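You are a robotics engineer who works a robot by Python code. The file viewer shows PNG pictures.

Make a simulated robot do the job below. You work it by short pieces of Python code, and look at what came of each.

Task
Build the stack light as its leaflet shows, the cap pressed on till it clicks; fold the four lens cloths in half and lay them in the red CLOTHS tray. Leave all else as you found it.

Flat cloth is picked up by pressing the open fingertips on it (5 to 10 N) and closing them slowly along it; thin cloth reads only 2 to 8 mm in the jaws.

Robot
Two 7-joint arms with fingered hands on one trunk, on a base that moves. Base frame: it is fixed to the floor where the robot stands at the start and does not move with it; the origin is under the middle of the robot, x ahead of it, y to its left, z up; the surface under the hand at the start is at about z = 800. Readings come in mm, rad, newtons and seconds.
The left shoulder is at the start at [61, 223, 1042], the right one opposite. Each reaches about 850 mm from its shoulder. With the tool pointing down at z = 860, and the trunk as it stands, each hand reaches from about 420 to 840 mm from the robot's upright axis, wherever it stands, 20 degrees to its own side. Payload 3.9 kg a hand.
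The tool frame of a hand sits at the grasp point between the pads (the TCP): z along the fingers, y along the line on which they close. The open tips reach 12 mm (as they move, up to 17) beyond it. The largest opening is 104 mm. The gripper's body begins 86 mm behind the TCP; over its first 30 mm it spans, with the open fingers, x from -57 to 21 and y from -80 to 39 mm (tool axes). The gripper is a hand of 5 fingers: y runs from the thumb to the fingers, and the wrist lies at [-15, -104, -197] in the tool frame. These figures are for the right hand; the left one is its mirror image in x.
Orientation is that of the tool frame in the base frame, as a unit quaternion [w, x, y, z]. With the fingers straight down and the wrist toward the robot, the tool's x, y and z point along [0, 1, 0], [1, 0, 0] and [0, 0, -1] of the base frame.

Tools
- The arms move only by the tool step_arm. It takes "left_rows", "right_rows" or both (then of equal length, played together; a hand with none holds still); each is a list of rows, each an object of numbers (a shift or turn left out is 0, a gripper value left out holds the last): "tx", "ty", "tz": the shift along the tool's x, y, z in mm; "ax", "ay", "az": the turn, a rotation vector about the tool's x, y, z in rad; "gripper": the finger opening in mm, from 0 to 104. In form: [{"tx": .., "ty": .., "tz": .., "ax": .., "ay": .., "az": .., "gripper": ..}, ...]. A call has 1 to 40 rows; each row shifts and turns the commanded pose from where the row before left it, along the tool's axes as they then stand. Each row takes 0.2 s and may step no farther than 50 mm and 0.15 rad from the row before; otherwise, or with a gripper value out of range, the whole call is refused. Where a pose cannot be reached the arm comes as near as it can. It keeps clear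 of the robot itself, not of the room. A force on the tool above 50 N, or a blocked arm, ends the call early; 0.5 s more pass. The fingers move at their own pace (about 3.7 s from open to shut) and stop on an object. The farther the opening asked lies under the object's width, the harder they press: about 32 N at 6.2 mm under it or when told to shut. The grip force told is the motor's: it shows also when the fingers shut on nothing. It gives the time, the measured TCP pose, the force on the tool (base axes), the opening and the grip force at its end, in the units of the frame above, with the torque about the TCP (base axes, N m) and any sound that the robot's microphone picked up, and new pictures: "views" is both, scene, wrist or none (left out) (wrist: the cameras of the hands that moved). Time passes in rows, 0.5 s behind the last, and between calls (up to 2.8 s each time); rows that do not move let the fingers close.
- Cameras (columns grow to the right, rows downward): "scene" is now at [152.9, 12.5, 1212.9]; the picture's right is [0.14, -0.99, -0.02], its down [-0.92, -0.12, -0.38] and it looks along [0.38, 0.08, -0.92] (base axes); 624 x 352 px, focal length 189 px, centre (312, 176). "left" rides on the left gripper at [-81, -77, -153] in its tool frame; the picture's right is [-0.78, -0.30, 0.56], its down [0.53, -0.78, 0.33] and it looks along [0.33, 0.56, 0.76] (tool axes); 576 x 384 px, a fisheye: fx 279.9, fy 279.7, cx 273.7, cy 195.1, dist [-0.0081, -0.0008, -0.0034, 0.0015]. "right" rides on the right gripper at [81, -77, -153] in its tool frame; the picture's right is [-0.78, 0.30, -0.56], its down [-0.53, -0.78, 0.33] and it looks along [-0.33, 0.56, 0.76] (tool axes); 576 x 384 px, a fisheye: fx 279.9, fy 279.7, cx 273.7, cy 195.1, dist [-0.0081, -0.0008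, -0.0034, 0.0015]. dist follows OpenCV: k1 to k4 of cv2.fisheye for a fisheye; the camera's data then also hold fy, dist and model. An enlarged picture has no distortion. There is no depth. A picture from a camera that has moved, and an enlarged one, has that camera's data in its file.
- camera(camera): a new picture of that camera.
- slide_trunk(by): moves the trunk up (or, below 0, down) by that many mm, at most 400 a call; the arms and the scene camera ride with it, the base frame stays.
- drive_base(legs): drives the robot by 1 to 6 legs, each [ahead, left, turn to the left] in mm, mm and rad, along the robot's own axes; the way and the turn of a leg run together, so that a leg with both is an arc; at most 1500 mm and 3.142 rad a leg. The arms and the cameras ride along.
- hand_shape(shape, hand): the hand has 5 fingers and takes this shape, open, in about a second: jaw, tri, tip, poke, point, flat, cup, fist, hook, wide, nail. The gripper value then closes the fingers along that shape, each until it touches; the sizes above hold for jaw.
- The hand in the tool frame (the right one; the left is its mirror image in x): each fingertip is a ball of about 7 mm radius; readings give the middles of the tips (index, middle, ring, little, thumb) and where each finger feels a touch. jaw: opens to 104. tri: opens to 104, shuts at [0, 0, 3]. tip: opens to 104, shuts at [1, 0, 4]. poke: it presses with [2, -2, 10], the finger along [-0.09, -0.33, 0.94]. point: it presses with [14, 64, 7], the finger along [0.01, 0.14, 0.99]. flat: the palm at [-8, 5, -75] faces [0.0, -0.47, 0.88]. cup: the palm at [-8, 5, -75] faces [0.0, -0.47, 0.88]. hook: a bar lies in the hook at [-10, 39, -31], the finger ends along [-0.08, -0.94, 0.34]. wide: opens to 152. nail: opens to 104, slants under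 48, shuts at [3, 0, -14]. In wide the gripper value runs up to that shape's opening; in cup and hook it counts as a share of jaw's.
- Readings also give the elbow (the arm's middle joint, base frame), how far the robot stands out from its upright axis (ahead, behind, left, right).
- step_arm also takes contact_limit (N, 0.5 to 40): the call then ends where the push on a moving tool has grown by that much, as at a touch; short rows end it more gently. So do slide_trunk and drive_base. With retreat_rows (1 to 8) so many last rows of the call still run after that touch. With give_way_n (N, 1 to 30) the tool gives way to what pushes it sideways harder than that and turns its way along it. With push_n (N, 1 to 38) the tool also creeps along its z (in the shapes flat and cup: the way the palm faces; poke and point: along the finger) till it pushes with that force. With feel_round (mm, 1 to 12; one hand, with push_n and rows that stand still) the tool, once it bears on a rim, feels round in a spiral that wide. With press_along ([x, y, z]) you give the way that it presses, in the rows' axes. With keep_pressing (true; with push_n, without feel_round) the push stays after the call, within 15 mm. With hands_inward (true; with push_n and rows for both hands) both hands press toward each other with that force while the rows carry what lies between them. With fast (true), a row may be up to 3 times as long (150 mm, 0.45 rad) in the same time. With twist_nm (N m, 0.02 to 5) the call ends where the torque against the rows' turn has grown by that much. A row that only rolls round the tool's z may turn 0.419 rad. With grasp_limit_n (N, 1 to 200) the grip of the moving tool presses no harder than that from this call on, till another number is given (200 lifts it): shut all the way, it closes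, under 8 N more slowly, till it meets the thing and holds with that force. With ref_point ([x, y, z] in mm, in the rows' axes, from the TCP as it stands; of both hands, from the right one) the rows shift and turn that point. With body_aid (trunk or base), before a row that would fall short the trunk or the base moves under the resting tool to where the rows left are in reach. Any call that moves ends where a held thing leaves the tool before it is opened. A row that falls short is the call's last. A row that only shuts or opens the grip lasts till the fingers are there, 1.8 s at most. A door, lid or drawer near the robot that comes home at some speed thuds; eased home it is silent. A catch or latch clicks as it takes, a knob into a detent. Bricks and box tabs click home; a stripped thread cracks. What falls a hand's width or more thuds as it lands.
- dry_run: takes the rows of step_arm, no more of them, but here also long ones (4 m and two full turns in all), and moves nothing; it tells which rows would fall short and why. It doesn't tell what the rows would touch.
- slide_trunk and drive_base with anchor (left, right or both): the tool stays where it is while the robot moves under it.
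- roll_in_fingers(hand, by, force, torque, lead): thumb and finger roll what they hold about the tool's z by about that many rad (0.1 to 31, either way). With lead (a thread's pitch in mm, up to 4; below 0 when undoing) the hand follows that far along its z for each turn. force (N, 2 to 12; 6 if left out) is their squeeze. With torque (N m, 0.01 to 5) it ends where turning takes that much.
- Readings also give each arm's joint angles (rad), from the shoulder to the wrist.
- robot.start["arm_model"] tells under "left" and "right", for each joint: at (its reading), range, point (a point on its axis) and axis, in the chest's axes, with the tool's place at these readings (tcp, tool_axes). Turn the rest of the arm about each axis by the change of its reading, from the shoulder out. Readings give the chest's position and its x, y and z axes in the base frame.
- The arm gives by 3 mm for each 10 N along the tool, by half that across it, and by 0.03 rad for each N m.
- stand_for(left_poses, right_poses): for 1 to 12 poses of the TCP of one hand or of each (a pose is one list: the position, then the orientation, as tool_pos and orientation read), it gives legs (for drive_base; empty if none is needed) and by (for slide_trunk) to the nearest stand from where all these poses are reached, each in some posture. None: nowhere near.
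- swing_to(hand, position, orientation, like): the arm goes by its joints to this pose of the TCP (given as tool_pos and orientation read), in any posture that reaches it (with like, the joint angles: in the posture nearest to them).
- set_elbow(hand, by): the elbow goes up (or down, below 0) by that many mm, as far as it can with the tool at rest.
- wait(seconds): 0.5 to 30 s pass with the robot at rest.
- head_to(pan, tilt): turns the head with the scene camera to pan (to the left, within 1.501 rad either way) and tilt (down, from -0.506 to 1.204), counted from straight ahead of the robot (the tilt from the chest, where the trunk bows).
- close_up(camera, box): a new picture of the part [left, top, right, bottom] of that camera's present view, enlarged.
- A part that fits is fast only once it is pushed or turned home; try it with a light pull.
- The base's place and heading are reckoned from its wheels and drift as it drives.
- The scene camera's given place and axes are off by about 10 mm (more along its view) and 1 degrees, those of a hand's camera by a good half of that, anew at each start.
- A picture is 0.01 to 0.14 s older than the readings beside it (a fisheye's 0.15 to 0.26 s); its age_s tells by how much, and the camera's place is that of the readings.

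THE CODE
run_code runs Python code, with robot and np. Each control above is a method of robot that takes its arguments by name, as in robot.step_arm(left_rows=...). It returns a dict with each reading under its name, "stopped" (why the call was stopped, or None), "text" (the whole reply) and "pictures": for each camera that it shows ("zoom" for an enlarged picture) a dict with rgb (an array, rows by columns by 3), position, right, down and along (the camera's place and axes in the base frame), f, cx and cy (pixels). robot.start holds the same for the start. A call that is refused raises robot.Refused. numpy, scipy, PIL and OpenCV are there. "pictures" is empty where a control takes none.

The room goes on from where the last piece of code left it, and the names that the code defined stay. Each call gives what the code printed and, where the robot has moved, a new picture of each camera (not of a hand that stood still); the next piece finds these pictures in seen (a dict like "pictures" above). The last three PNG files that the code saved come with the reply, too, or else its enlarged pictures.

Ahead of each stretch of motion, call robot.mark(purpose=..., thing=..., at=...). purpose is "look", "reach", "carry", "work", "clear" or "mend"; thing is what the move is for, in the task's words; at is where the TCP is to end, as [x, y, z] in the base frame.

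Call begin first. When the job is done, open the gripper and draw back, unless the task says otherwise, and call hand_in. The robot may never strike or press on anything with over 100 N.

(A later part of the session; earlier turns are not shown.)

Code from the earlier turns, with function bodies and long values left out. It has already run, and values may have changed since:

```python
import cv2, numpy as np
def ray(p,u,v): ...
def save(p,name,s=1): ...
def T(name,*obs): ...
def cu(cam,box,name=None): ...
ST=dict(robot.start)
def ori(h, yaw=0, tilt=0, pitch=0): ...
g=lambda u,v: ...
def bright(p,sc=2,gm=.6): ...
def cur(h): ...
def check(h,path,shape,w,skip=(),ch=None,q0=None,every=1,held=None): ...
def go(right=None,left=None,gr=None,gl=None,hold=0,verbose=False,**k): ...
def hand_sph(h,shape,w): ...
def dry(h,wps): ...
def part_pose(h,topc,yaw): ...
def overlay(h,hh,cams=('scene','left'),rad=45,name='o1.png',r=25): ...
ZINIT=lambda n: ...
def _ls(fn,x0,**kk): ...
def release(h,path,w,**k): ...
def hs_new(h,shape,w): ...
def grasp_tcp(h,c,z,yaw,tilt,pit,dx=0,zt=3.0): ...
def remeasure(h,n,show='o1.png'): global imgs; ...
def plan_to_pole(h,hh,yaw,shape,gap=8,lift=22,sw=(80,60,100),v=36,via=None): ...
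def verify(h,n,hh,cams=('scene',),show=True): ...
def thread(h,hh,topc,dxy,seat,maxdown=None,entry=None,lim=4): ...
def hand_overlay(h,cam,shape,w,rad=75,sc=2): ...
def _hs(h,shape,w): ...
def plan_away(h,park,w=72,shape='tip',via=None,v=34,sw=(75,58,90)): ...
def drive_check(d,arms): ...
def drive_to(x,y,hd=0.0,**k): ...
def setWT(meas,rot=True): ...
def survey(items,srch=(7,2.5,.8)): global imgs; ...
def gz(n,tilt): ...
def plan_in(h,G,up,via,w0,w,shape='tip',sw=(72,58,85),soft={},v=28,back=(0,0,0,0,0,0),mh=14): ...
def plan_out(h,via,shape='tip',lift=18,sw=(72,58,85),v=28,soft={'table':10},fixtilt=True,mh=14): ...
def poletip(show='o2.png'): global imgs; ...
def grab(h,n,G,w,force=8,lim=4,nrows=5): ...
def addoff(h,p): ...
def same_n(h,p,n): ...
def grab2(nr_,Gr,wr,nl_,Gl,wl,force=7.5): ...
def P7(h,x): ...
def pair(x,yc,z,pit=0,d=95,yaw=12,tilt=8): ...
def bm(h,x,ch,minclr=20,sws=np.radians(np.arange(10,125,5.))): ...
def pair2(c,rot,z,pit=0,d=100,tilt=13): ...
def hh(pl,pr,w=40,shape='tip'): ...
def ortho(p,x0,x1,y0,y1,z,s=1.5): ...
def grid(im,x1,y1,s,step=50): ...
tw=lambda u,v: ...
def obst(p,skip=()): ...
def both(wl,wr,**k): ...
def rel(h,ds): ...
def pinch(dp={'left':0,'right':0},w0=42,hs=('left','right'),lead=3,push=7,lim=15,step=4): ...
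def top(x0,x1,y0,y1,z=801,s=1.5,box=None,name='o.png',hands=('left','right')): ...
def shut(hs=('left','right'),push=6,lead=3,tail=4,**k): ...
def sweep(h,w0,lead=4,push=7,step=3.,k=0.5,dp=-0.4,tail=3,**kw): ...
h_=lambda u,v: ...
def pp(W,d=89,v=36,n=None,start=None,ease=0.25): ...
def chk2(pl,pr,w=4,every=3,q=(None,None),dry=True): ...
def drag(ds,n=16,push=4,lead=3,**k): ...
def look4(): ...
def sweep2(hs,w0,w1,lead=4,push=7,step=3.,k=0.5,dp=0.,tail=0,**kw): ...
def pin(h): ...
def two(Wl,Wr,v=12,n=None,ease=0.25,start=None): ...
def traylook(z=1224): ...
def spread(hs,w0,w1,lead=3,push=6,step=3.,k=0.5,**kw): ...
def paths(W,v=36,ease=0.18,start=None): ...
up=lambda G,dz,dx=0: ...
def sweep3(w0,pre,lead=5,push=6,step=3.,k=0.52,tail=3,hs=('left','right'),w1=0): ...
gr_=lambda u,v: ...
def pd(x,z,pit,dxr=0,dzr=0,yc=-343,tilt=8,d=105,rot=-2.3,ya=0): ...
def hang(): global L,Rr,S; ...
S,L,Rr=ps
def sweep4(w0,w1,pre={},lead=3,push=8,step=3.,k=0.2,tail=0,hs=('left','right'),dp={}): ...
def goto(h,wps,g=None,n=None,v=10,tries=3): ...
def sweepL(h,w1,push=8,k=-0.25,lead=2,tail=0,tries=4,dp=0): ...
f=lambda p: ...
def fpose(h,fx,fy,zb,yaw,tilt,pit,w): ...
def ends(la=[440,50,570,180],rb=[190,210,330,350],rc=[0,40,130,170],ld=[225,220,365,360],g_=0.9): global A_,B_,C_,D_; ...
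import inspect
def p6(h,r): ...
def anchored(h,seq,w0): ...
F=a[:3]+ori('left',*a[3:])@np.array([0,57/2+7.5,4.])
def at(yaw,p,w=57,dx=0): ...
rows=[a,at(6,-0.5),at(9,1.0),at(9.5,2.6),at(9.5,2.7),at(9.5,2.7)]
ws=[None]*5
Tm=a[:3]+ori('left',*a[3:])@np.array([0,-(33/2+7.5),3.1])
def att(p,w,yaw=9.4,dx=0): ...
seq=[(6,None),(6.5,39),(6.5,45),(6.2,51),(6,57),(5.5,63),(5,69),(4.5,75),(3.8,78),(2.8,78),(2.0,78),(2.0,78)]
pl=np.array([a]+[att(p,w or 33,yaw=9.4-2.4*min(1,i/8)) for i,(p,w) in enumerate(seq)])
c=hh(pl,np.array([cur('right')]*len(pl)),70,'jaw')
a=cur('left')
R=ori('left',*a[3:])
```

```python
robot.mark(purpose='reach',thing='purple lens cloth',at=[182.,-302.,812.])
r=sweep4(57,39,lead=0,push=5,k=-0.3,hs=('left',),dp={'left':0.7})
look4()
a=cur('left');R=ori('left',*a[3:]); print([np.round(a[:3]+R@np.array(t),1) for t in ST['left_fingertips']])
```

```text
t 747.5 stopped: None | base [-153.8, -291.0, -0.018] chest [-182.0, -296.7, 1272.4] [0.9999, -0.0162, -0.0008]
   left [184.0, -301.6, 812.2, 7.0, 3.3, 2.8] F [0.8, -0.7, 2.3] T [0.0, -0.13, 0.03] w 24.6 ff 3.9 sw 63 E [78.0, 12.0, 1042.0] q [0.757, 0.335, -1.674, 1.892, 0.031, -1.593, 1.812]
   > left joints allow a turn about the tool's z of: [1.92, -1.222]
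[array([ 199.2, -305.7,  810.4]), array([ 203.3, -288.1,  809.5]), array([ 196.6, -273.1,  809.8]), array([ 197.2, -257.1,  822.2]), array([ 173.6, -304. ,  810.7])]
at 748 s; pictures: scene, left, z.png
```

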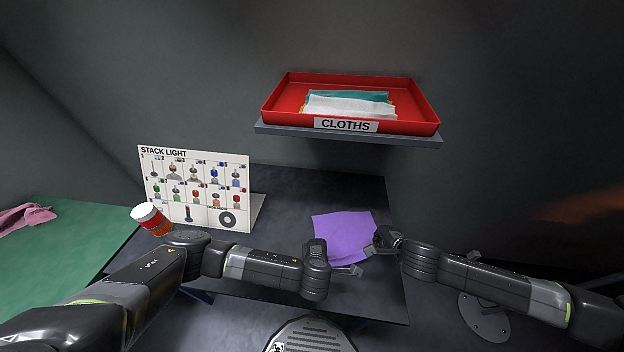

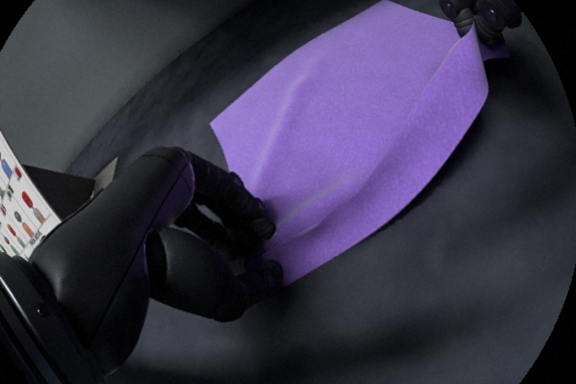

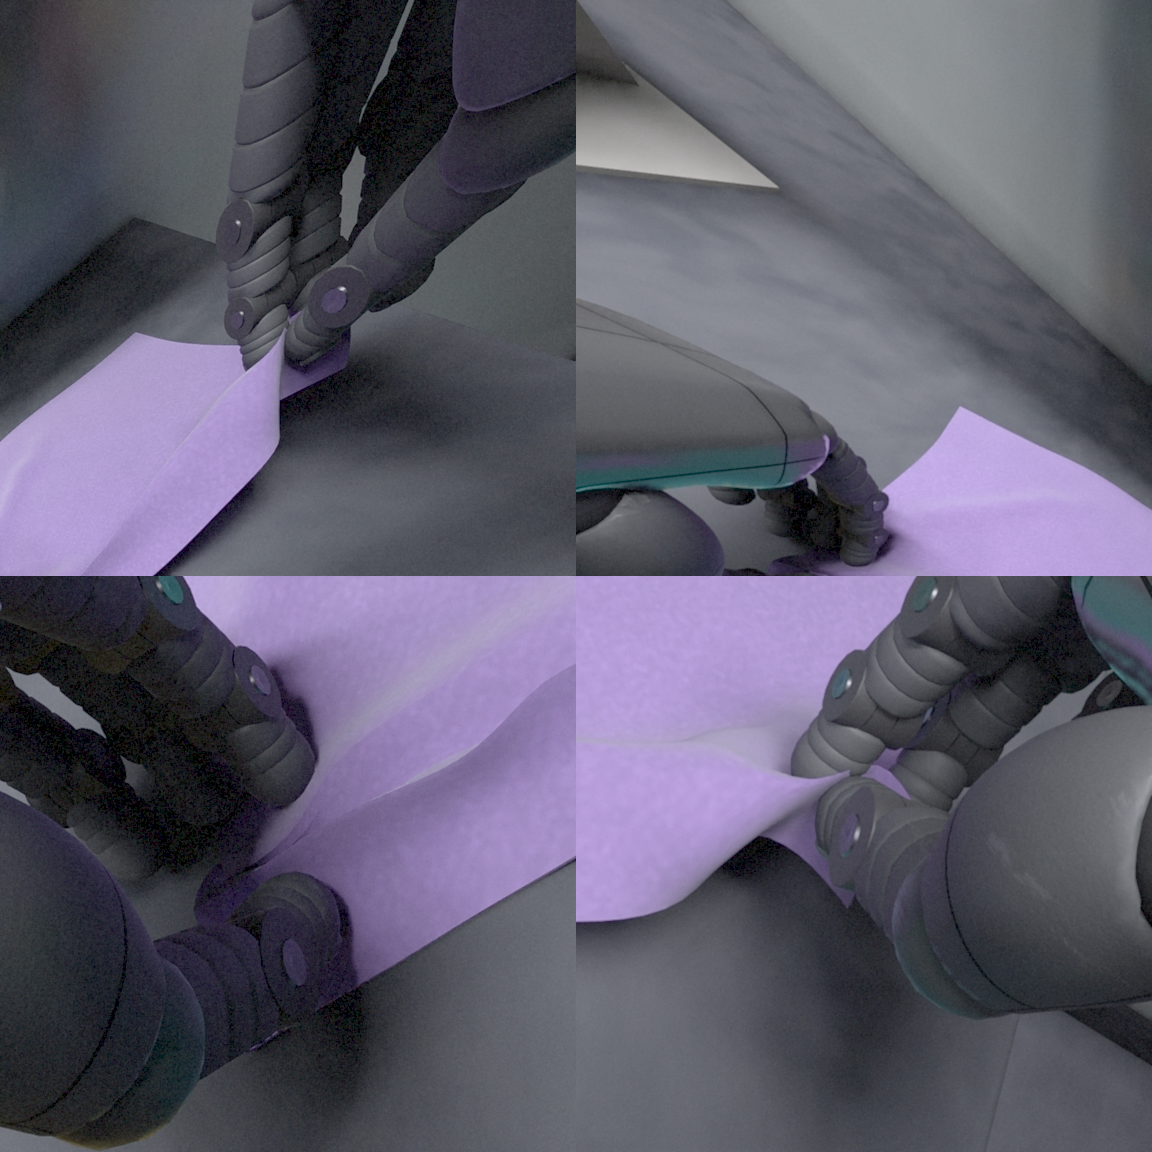

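```python
a=cu('left',[225,225,315,315]); b=cu('right',[20,140,110,230])
save(np.hstack([bright(a,1.2,.42),bright(b,1.2,.42)]),'z.png')
```

```text
at 751 s; pictures: z.png
```

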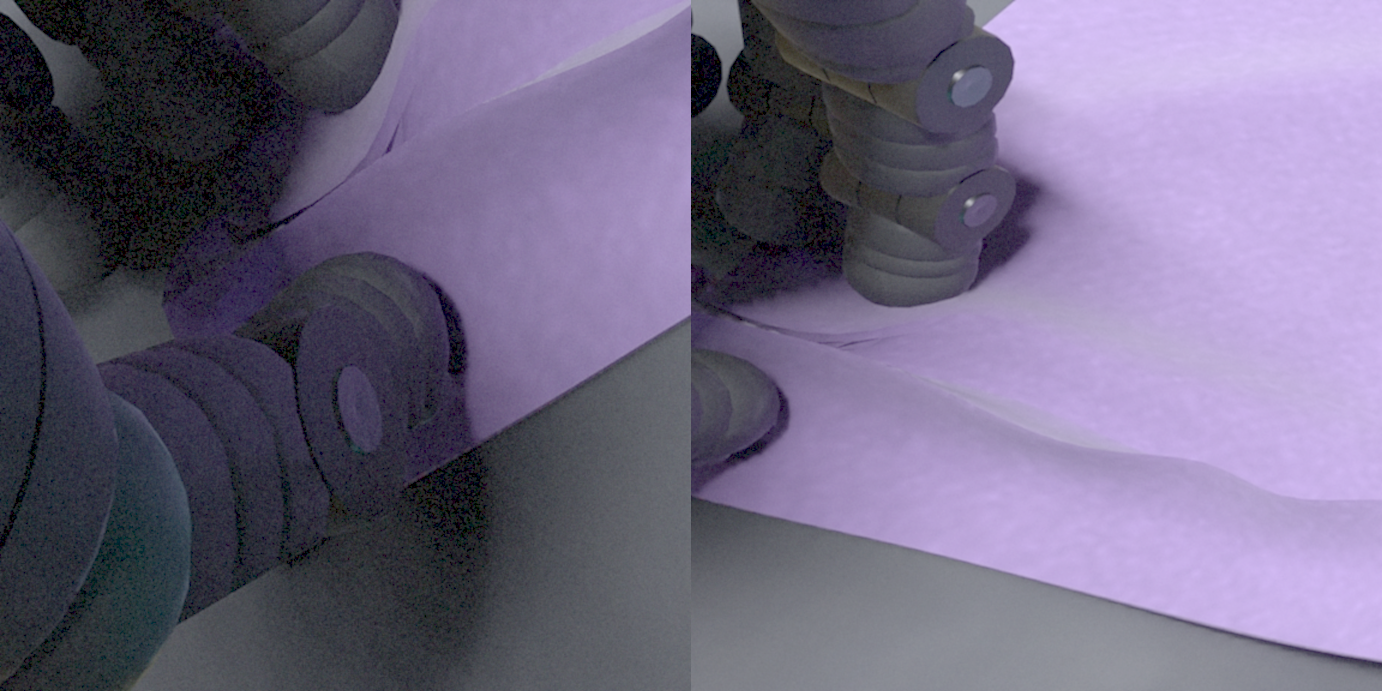

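```python
robot.mark(purpose='reach',thing='purple lens cloth',at=[184.,-302.,812.])
r=sweep4(33,0,lead=0,push=4,k=0.0,hs=('left',),tail=3)
if r['stopped'] and ST['left_finger_force']<25:
    r=go(left=rel('left',[[0]*6]*4),gl=0)
look4()
a=cur('left');R=ori('left',*a[3:]); print([np.round(a[:3]+R@np.array(t),1) for t in ST['left_fingertips']])
```

```text
t 756.6 stopped: None | base [-153.9, -291.1, -0.018] chest [-182.4, -296.9, 1272.3] [0.9999, -0.0163, -0.0006]
   left_mean force [0.62, -0.28, 4.0]
   right_mean force [-0.72, -0.46, 0.16]
   left [183.1, -302.3, 811.6, 6.9, 3.1, 2.9] F [0.2, -2.1, 3.9] T [-0.02, -0.15, -0.02] w 4.4 ff 31.8 sw 63 E [77.0, 11.0, 1041.0] q [0.754, 0.332, -1.676, 1.888, 0.026, -1.597, 1.808]
   > left joints allow a turn about the tool's z of: [1.92, -1.222]
[array([ 196.5, -304.5,  808.8]), array([ 187.5, -290.5,  809.7]), array([ 184.1, -274.8,  809.9]), array([ 184.1, -259. ,  822.1]), array([ 183.3, -304. ,  812.8])]
at 757 s; pictures: scene, left, z.png
```

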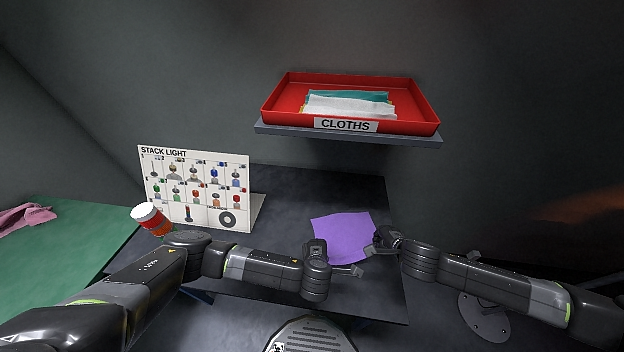

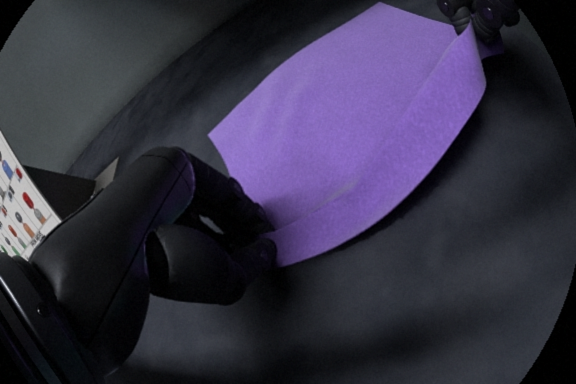

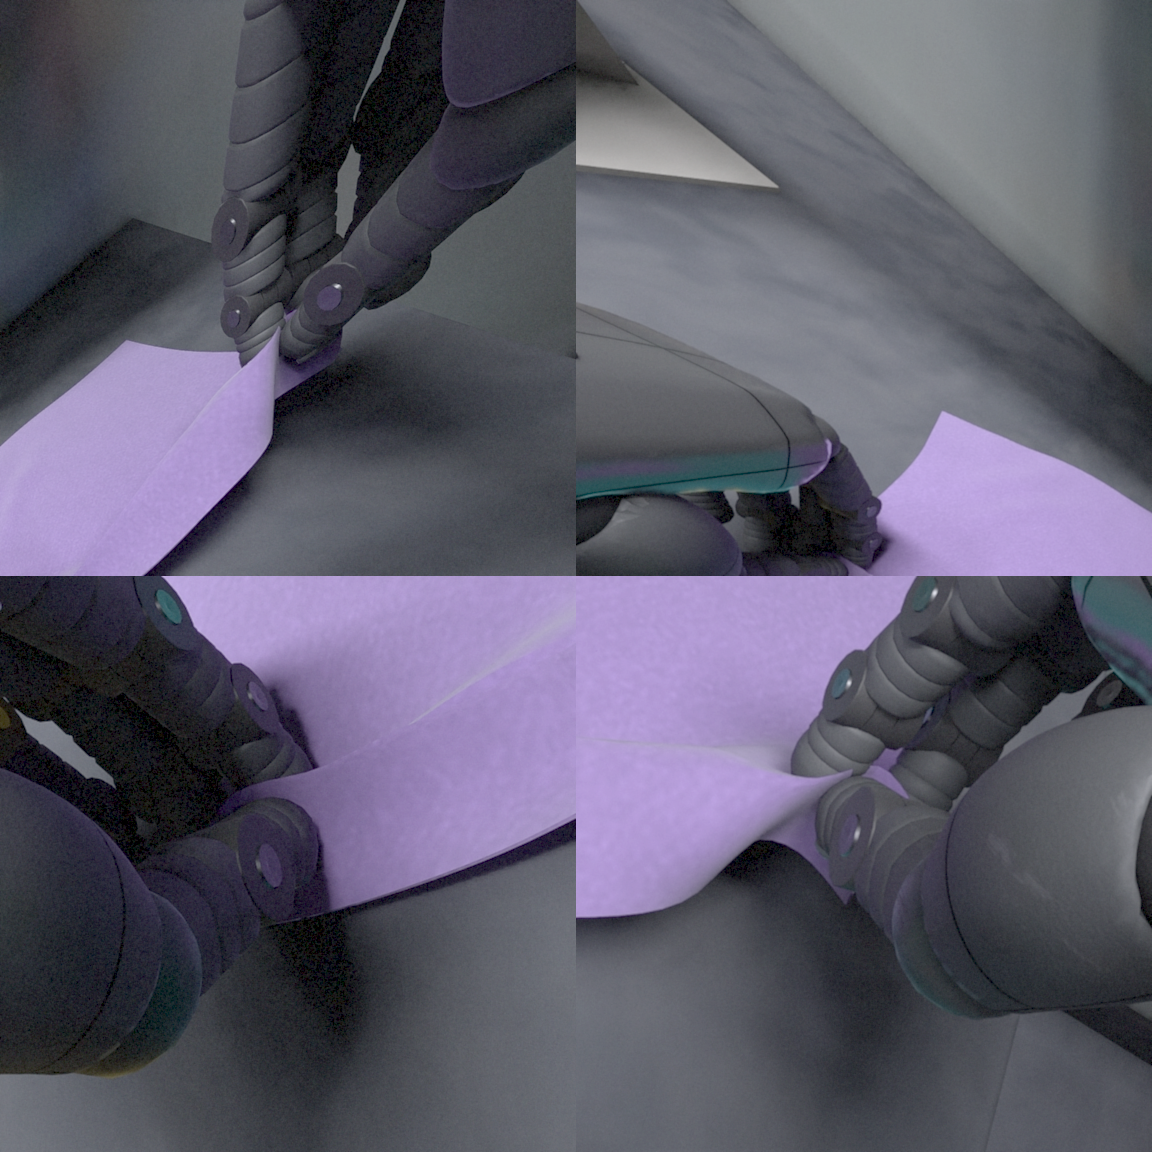

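```python
d=101
W=[{'left':np.array([192,-299,850,4,3,3.]),'right':np.array([222,-491,875,1,3.3,2.])},[222,-396,920,3,2.5,1.5,100,2],[234,-398,985,3,2.5,-1,d,3],[238,-396,1065,5,2.5,-1.5,d,3]]
pl,pr=paths(W,v=30)
print([round(float(np.linalg.norm(a[:3]-b[:3]))) for a,b in zip(pl,pr)])
ql,qr,ok=chk2(pl,pr,4,every=4)
if ok:
    robot.mark(purpose='carry',thing='purple lens cloth',at=[float(v) for v in pl[-1,:3]])
    r=go(left=pl,right=pr)
    hang()
```

```text
[196, 196, 196, 197, 198, 200, 201, 202, 202, 202, 202, 202]
0 [183, -302, 812, 7, 3, 3] table:0 leaf:218 | sw 63 arm table:140 base:112 base:126 | j6 0.42
4 [210, -297, 896, 1, 3, 3] table:85 shelf:211 | sw 68 arm base:140 base:83 base:129 | j6 0.37
8 [237, -297, 1003, -4, 2, 3] shelf:120 rim:144 | sw 70 arm base:121 base:88 shelf:149 | j6 0.29
11 [241, -295, 1065, -4, 2, 5] shelf:72 rim:94 | sw 70 arm base:125 base:107 shelf:158 | j6 0.19
0 [222, -488, 860, 0, 3, 2] table:49 shelf:211 | sw 85 arm table:209 table:213 shelf:205 | j4 0.38
4 [223, -494, 902, 3, 3, 3] table:91 shelf:188 | sw 86 arm shelf:199 shelf:199 shelf:195 | j4 0.29
8 [233, -499, 1003, 2, 2, 3] shelf:119 rim:142 | sw 83 arm shelf:166 shelf:166 shelf:166 | j4 0.15
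11 [235, -497, 1065, 2, 2, 5] shelf:69 rim:91 | sw 81 arm shelf:173 shelf:173 shelf:173 | j4 0.10
hands -8.0
every row is in reach
t 762.7 stopped: None | base [-153.9, -291.1, -0.018] chest [-181.4, -296.5, 1273.2] [0.9999, -0.0162, -0.0013]
   right [235.7, -496.8, 1065.4, 1.7, 2.7, 4.6] F [-0.8, -0.5, 0.1] T [0.07, -0.08, 0.02] w 4.4 ff 32.2 sw 81 E [6.0, -804.0, 1217.0] q [1.183, 1.093, -1.222, 2.414, 0.78, -1.417, 1.258]
   left [241.0, -294.2, 1062.1, -4.3, 2.6, 4.8] F [-0.5, -0.4, -1.2] T [0.02, -0.15, 0.05] w 4.1 ff 32.6 sw 69 E [153.0, 29.0, 1163.0] q [1.187, 0.387, -1.29, 2.203, 0.588, -1.826, 1.463]
   > left joints allow a turn about the tool's z of: [4.363, -1.396]
   > right joints allow a turn about the tool's z of: [1.571, -4.189]
at 763 s; pictures: scene, right, left, o.png, z.png
```

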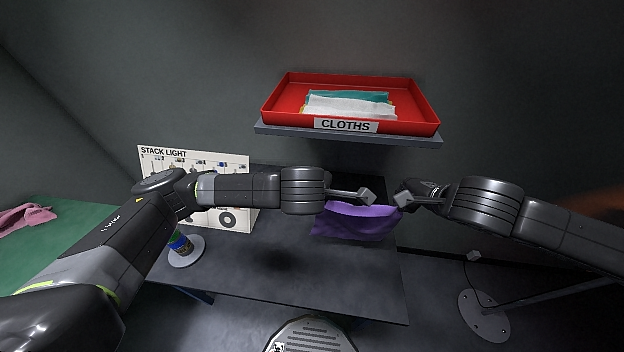

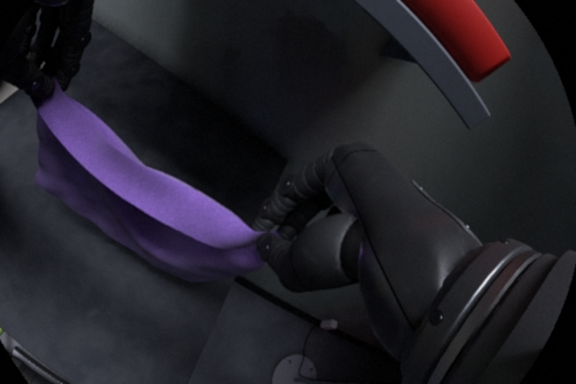

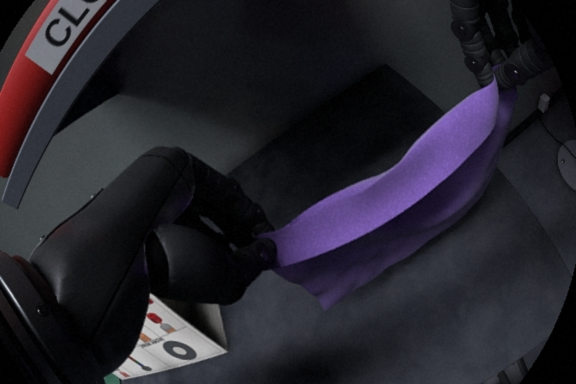

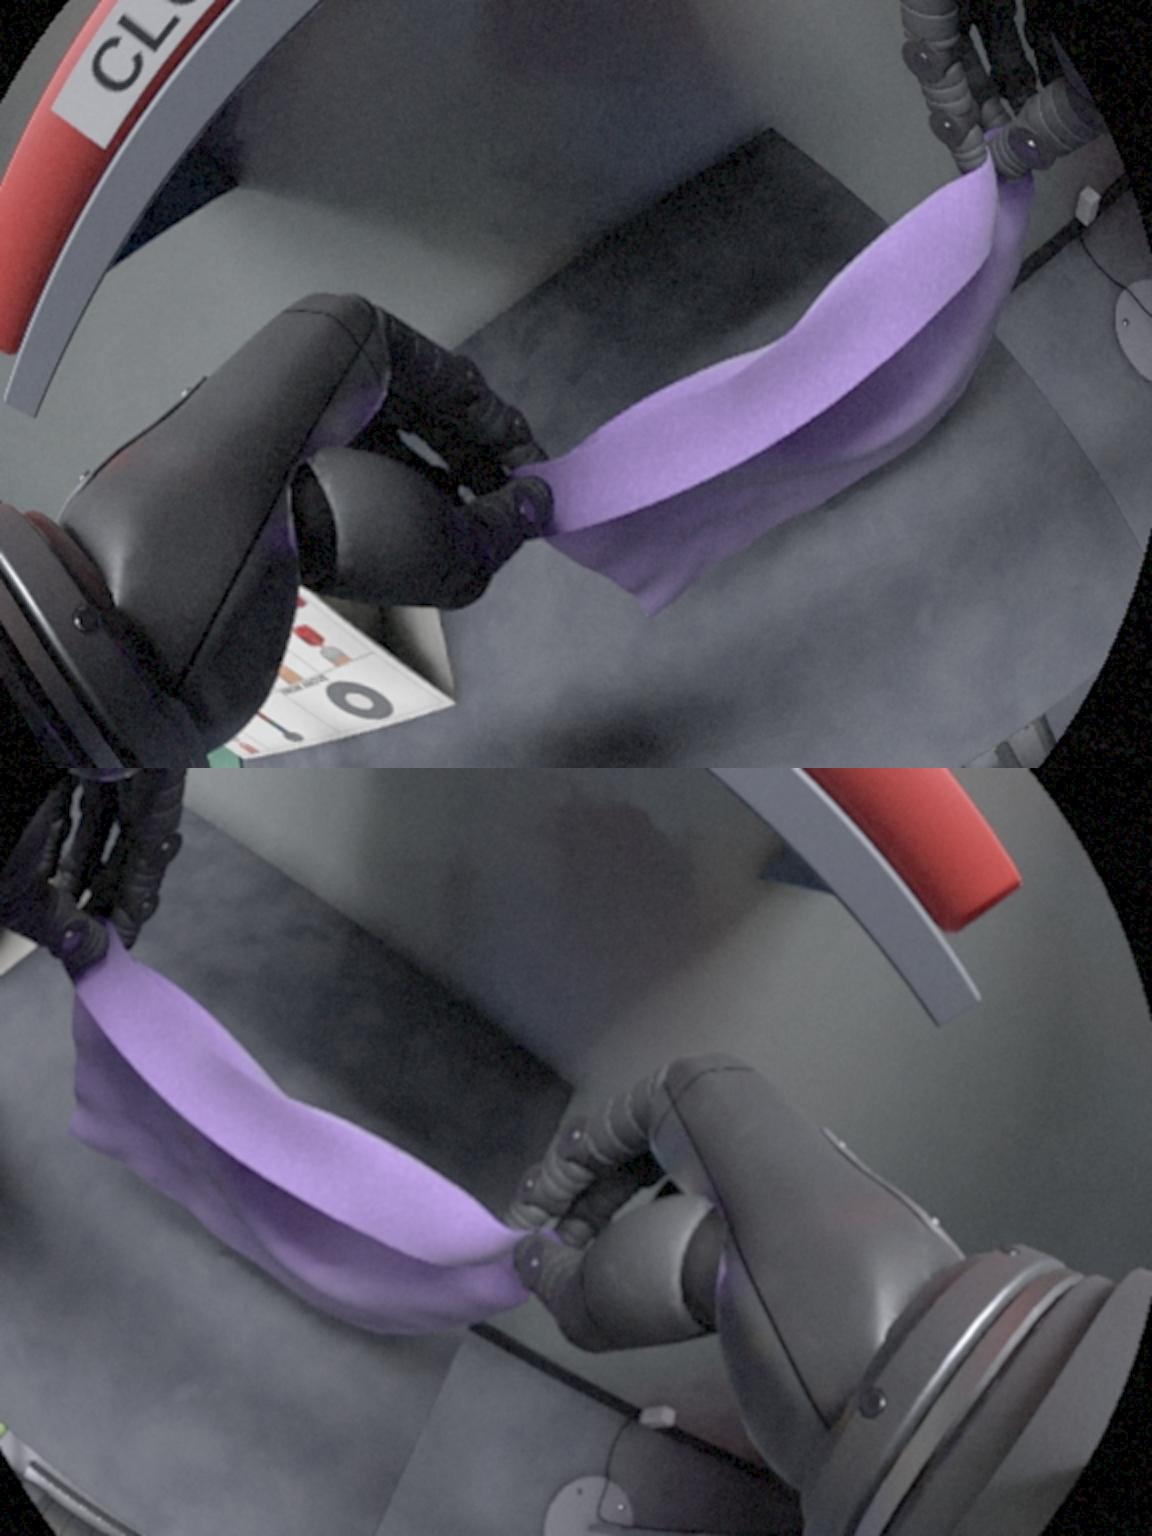

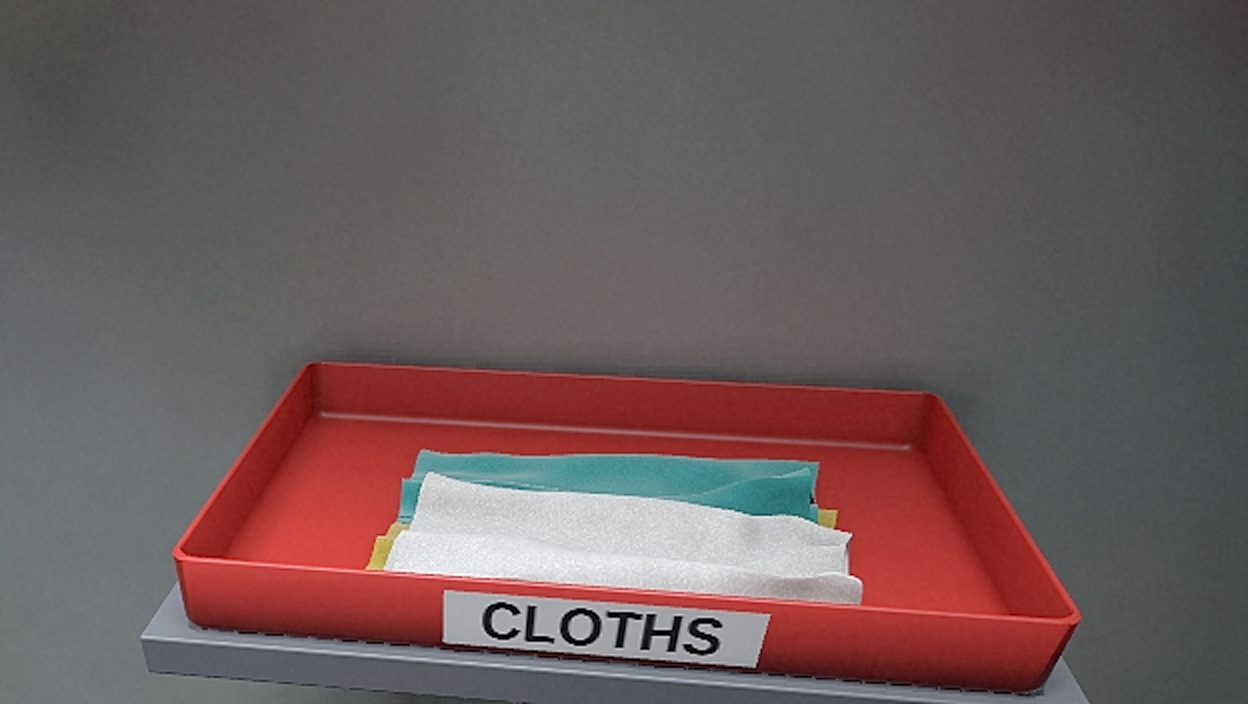

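```python
K=dict(tilt=2.5,d=103,ya=3.5)
W=[pd(252,1135,11,0,0,-372,**K),pd(268,1255,24,0,0,-352,**K),pd(283,1370,32,0,0,-345,**K),pd(294,1480,33,0,0,-343,**K),pd(322,1505,32,0,0,-343,**K)]
pl,pr=paths(W,v=34)
ql,qr,ok=chk2(pl,pr,4,every=3)
if ok:
    robot.mark(purpose='carry',thing='purple lens cloth',at=[float(v) for v in pl[-1,:3]])
    r=go(left=pl,right=pr)
    hang()
```

```text
0 [241, -294, 1062, -4, 3, 5] shelf:74 rim:95 | sw 69 arm base:127 base:104 shelf:156 | j6 0.19
3 [253, -274, 1115, -6, 3, 9] shelf:45 rim:60 | sw 70 arm base:115 base:110 rim:177 | j6 0.17
6 [266, -255, 1208, -6, 2, 19] rim:38 shelf:41 | sw 71 arm base:124 base:143 rim:212 | j6 0.13
9 [278, -245, 1302, -6, 2, 28] rim:63 shelf:87 | sw 72 arm shelf:136 base:187 rim:250 | j6 0.12
12 [289, -241, 1398, -6, 2, 32] rim:136 shelf:170 | sw 71 arm shelf:126 shelf:216 rim:291 | j6 0.13
15 [302, -240, 1487, -6, 2, 33] rim:216 shelf:254 | sw 69 arm rim:149 rim:235 rim:328 | j6 0.15
17 [326, -240, 1505, -6, 2, 32] rim:230 shelf:269 | sw 68 arm rim:156 rim:235 rim:326 | j6 0.20
0 [236, -497, 1065, 2, 3, 5] shelf:68 rim:90 | sw 81 arm shelf:171 shelf:171 shelf:171 | j4 0.11
3 [245, -480, 1116, 1, 3, 9] shelf:45 rim:59 | sw 78 arm rim:186 rim:186 rim:186 | j4 0.09
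6 [258, -461, 1207, 1, 2, 19] rim:39 shelf:41 | sw 76 arm shelf:193 rim:215 rim:220 | j4 0.09
9 [270, -451, 1302, 1, 2, 28] rim:63 shelf:87 | sw 74 arm shelf:178 rim:236 rim:260 | j4 0.17
12 [281, -447, 1398, 1, 2, 32] rim:136 shelf:170 | sw 72 arm shelf:154 rim:256 rim:306 | j6 0.24
15 [294, -446, 1487, 1, 2, 33] rim:216 shelf:254 | sw 69 arm rim:166 rim:264 rim:345 | j6 0.23
17 [318, -446, 1505, 1, 2, 32] rim:230 shelf:269 | sw 68 arm rim:167 rim:258 rim:341 | j6 0.27
hands 2.0
every row is in reach
t 770.1 stopped: None | base [-153.9, -291.1, -0.018] chest [-181.2, -295.7, 1272.4] [0.9999, -0.0162, -0.0015]
   right [315.1, -443.7, 1504.9, 1.3, 2.2, 32.4] F [-1.0, -0.7, 0.3] T [0.05, -0.04, 0.08] w 4.4 ff 31.9 sw 69 E [100.0, -689.0, 1408.0] q [2.025, 0.579, -0.93, 1.74, 1.018, -1.749, 0.902]
   left [325.6, -240.4, 1505.7, -6.1, 2.4, 32.3] F [-0.1, -0.2, -0.9] T [0.0, -0.12, 0.03] w 3.9 ff 32.3 sw 75 E [134.0, 34.0, 1420.0] q [2.03, 0.396, -0.956, 1.655, 0.956, -1.738, 0.956]
   > left joints allow a turn about the tool's z of: [2.094, -1.92]
   > right joints allow a turn about the tool's z of: [2.094, -2.269]
at 770 s; pictures: scene, right, left, o.png, z.png
```

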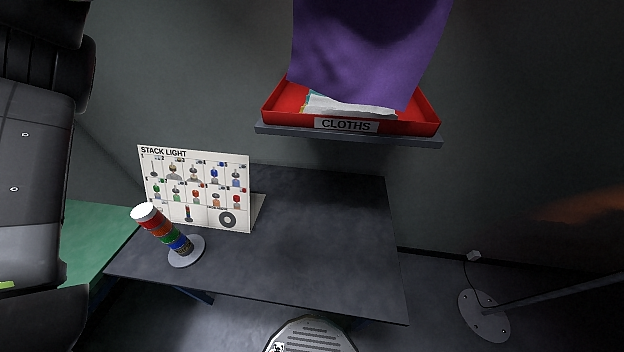

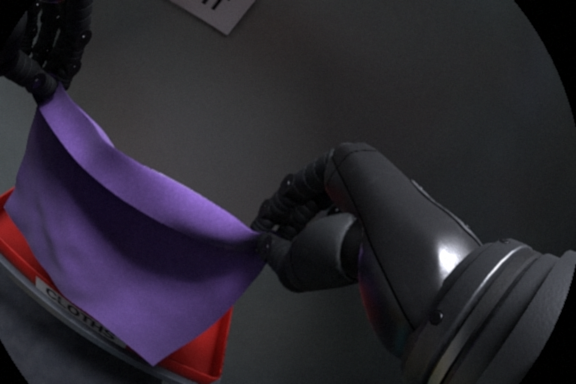

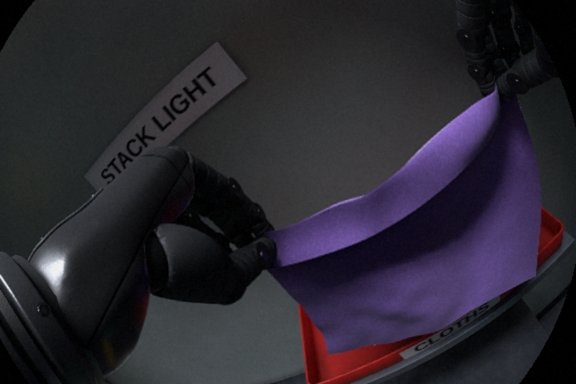

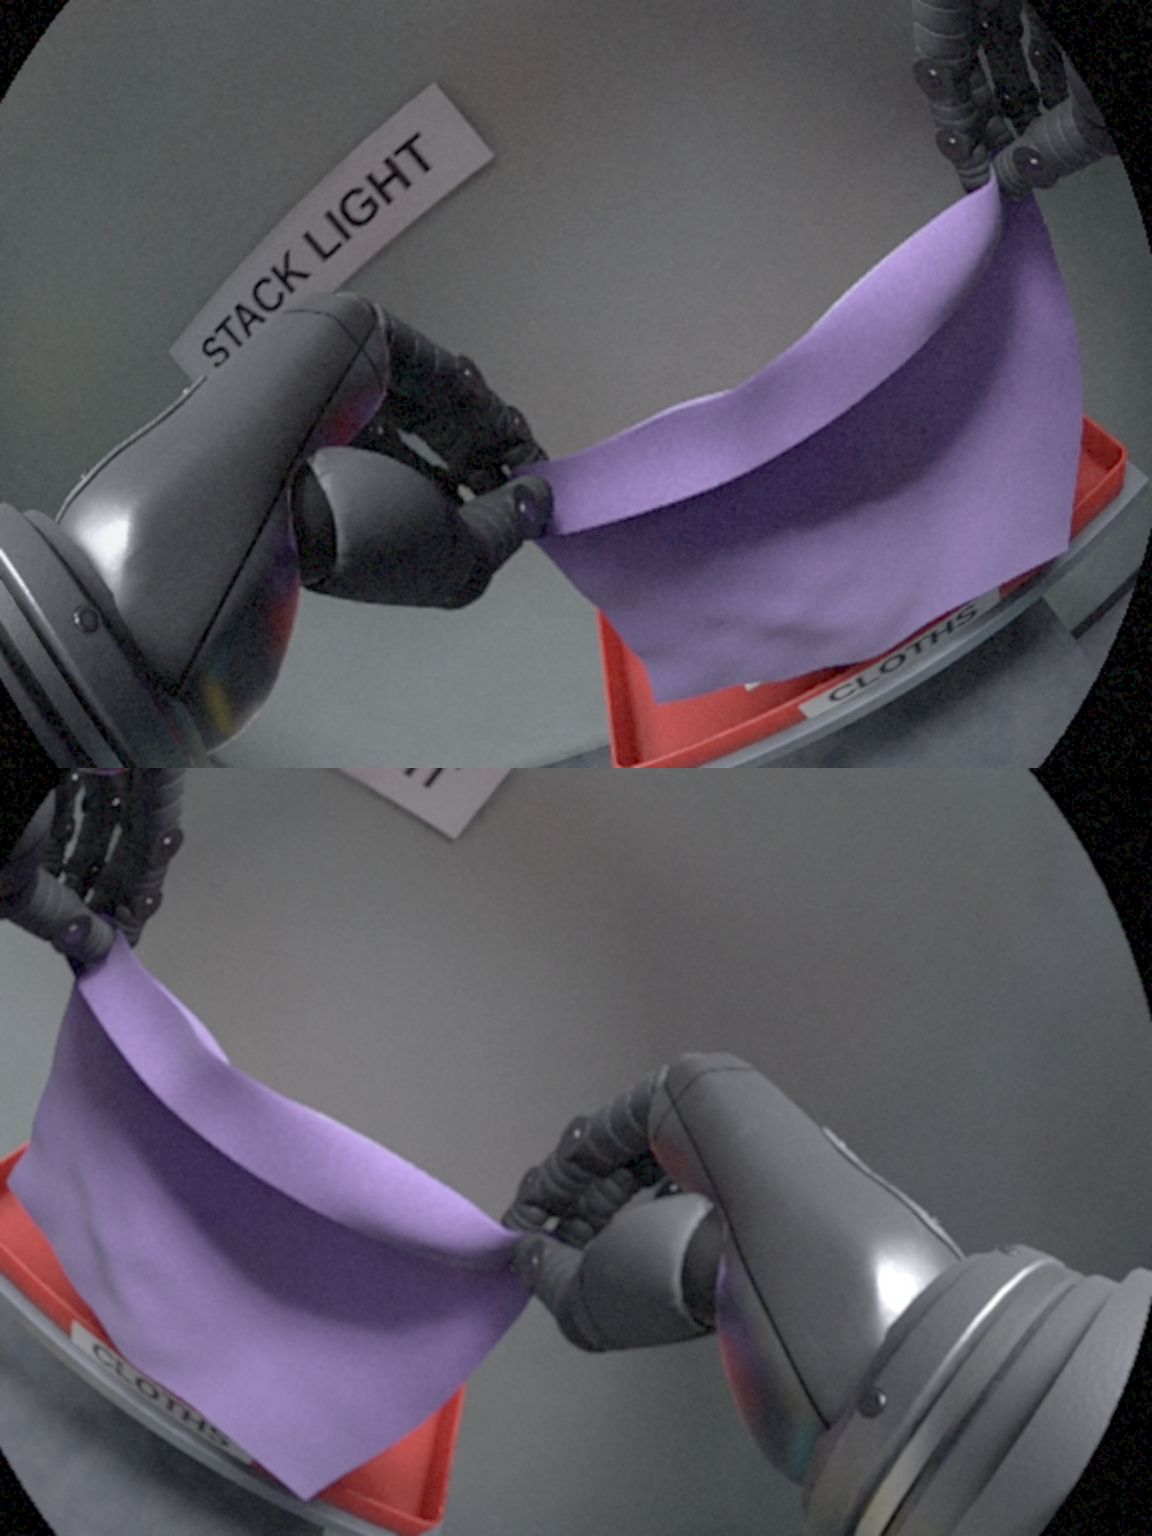

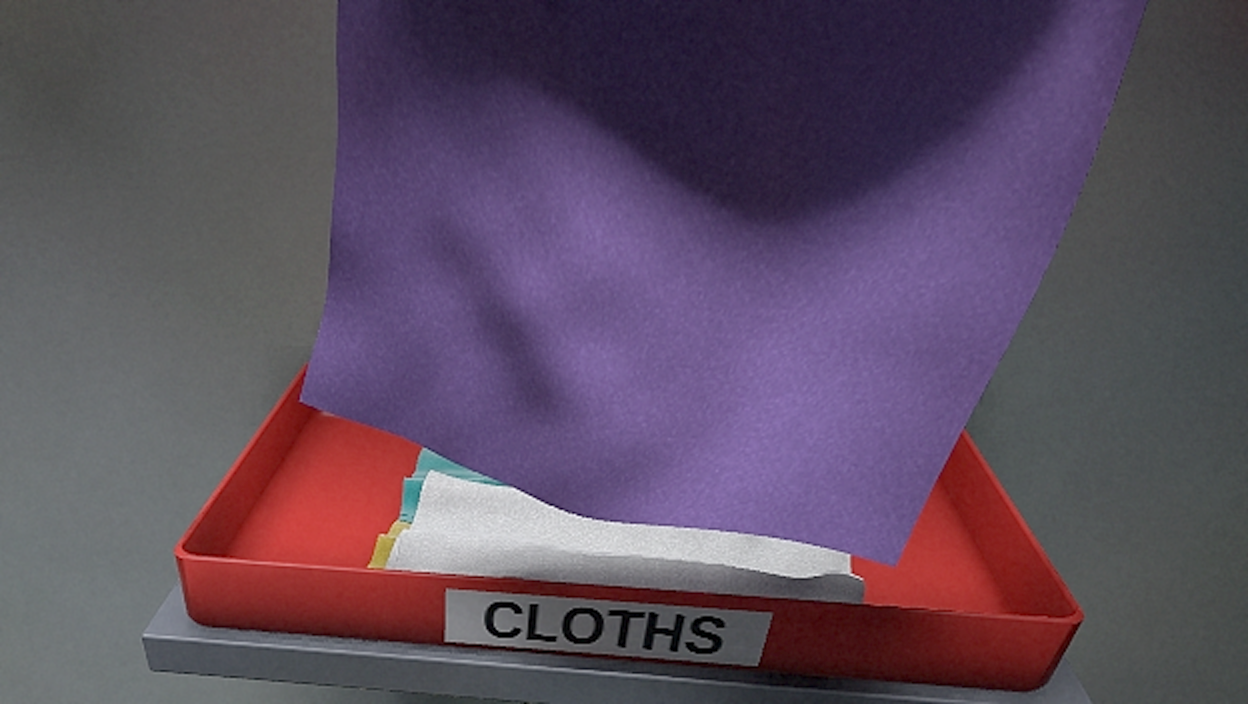

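```python
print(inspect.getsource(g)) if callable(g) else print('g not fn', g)
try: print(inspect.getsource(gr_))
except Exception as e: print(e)
def g(u,v): return (u/2,v/2)
def gr_(u,v): return (u/2,(v-768)/2)
BL=T('BL',(L,g(657,702)),(Rr,gr_(8,1187)),(S,g(300,400)))
BR=T('BR',(L,g(1068,549)),(Rr,gr_(305,1499)),(S,g(897,566)))
print(pin('left').round(),pin('right').round(),np.linalg.norm(BL-pin('left')),np.linalg.norm(BR-pin('right')),np.linalg.norm(BL-BR))
# bottom edge samples from the scene picture on the plane x = const
for uv in [(415,440),(520,487),(590,517),(720,528),(820,545)]:
    o,dv=ray(S,*g(*uv)); 
    for X in (300,320): print((o+dv*(X-o[0])/dv[0]).round(),end=' ')
    print()
```

```text
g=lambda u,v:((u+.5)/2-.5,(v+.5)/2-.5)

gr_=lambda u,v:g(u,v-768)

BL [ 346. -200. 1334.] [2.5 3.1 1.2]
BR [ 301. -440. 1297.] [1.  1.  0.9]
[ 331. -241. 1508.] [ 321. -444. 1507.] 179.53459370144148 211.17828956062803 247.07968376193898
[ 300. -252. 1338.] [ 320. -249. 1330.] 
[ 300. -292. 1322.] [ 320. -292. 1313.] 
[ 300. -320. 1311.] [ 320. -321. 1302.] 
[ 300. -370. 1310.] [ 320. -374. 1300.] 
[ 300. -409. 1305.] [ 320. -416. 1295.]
at 770 s; pictures: none, as the robot has not moved
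```

```python
K=dict(tilt=2.5,d=102.5,ya=3.5)
W=[pd(385,1485,31,0,26,-343,**K),pd(452,1452,29,0,34,-343,**K)]
pl,pr=paths(W,v=20)
print([round(float(np.linalg.norm(a[:3]-b[:3]))) for a,b in zip(pl,pr)])
ql,qr,ok=chk2(pl,pr,4,every=3)
if ok:
    robot.mark(purpose='carry',thing='purple lens cloth',at=[float(v) for v in pl[-1,:3]])
    r=go(left=pl,right=pr)
    hang()
```

```text
[204, 204, 205, 206, 206, 207, 208, 208, 208, 208]
0 [326, -240, 1506, -6, 2, 32] rim:231 shelf:270 | sw 74 arm rim:173 rim:259 rim:341 | j6 0.27
3 [367, -241, 1493, -6, 2, 31] rim:217 wall:251 | sw 73 arm rim:165 rim:245 rim:315 | j6 0.37
6 [418, -241, 1473, -6, 2, 30] wall:199 rim:205 | sw 71 arm rim:155 rim:227 rim:281 | j6 0.48
9 [456, -241, 1452, -6, 2, 29] wall:160 rim:201 | sw 70 arm rim:148 rim:208 rim:253 | j6 0.57
0 [315, -444, 1505, 1, 2, 32] rim:231 shelf:270 | sw 69 arm rim:167 rim:259 rim:342 | j6 0.26
3 [358, -445, 1511, 1, 2, 32] rim:235 wall:255 | sw 67 arm rim:163 rim:246 rim:323 | j6 0.35
6 [410, -445, 1506, 1, 2, 30] wall:202 rim:238 | sw 66 arm rim:156 rim:229 rim:297 | j6 0.46
9 [448, -445, 1486, 1, 2, 29] wall:163 rim:231 | sw 66 arm rim:148 rim:212 rim:270 | j6 0.54
hands 12.0
every row is in reach
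t 775.7 stopped: None | base [-153.9, -291.1, -0.018] chest [-179.8, -295.7, 1272.5] [0.9999, -0.0162, -0.0026]
   right [448.7, -445.8, 1485.8, 1.3, 2.3, 29.2] F [-0.9, -0.1, 0.3] T [0.02, -0.03, 0.04] w 4.4 ff 31.8 sw 66 E [130.0, -647.0, 1396.0] q [1.953, 0.438, -1.016, 1.292, 0.923, -1.471, 0.679]
   left [455.8, -240.8, 1451.6, -5.9, 2.7, 29.0] F [0.2, -0.6, -0.4] T [0.03, -0.03, 0.06] w 3.9 ff 32.3 sw 71 E [158.0, 11.0, 1384.0] q [1.899, 0.326, -1.049, 1.321, 0.866, -1.445, 0.785]
   > left joints allow a turn about the tool's z of: [1.396, -1.396]
   > right joints allow a turn about the tool's z of: [1.396, -1.396]
at 776 s; pictures: scene, right, left, o.png, z.png
```

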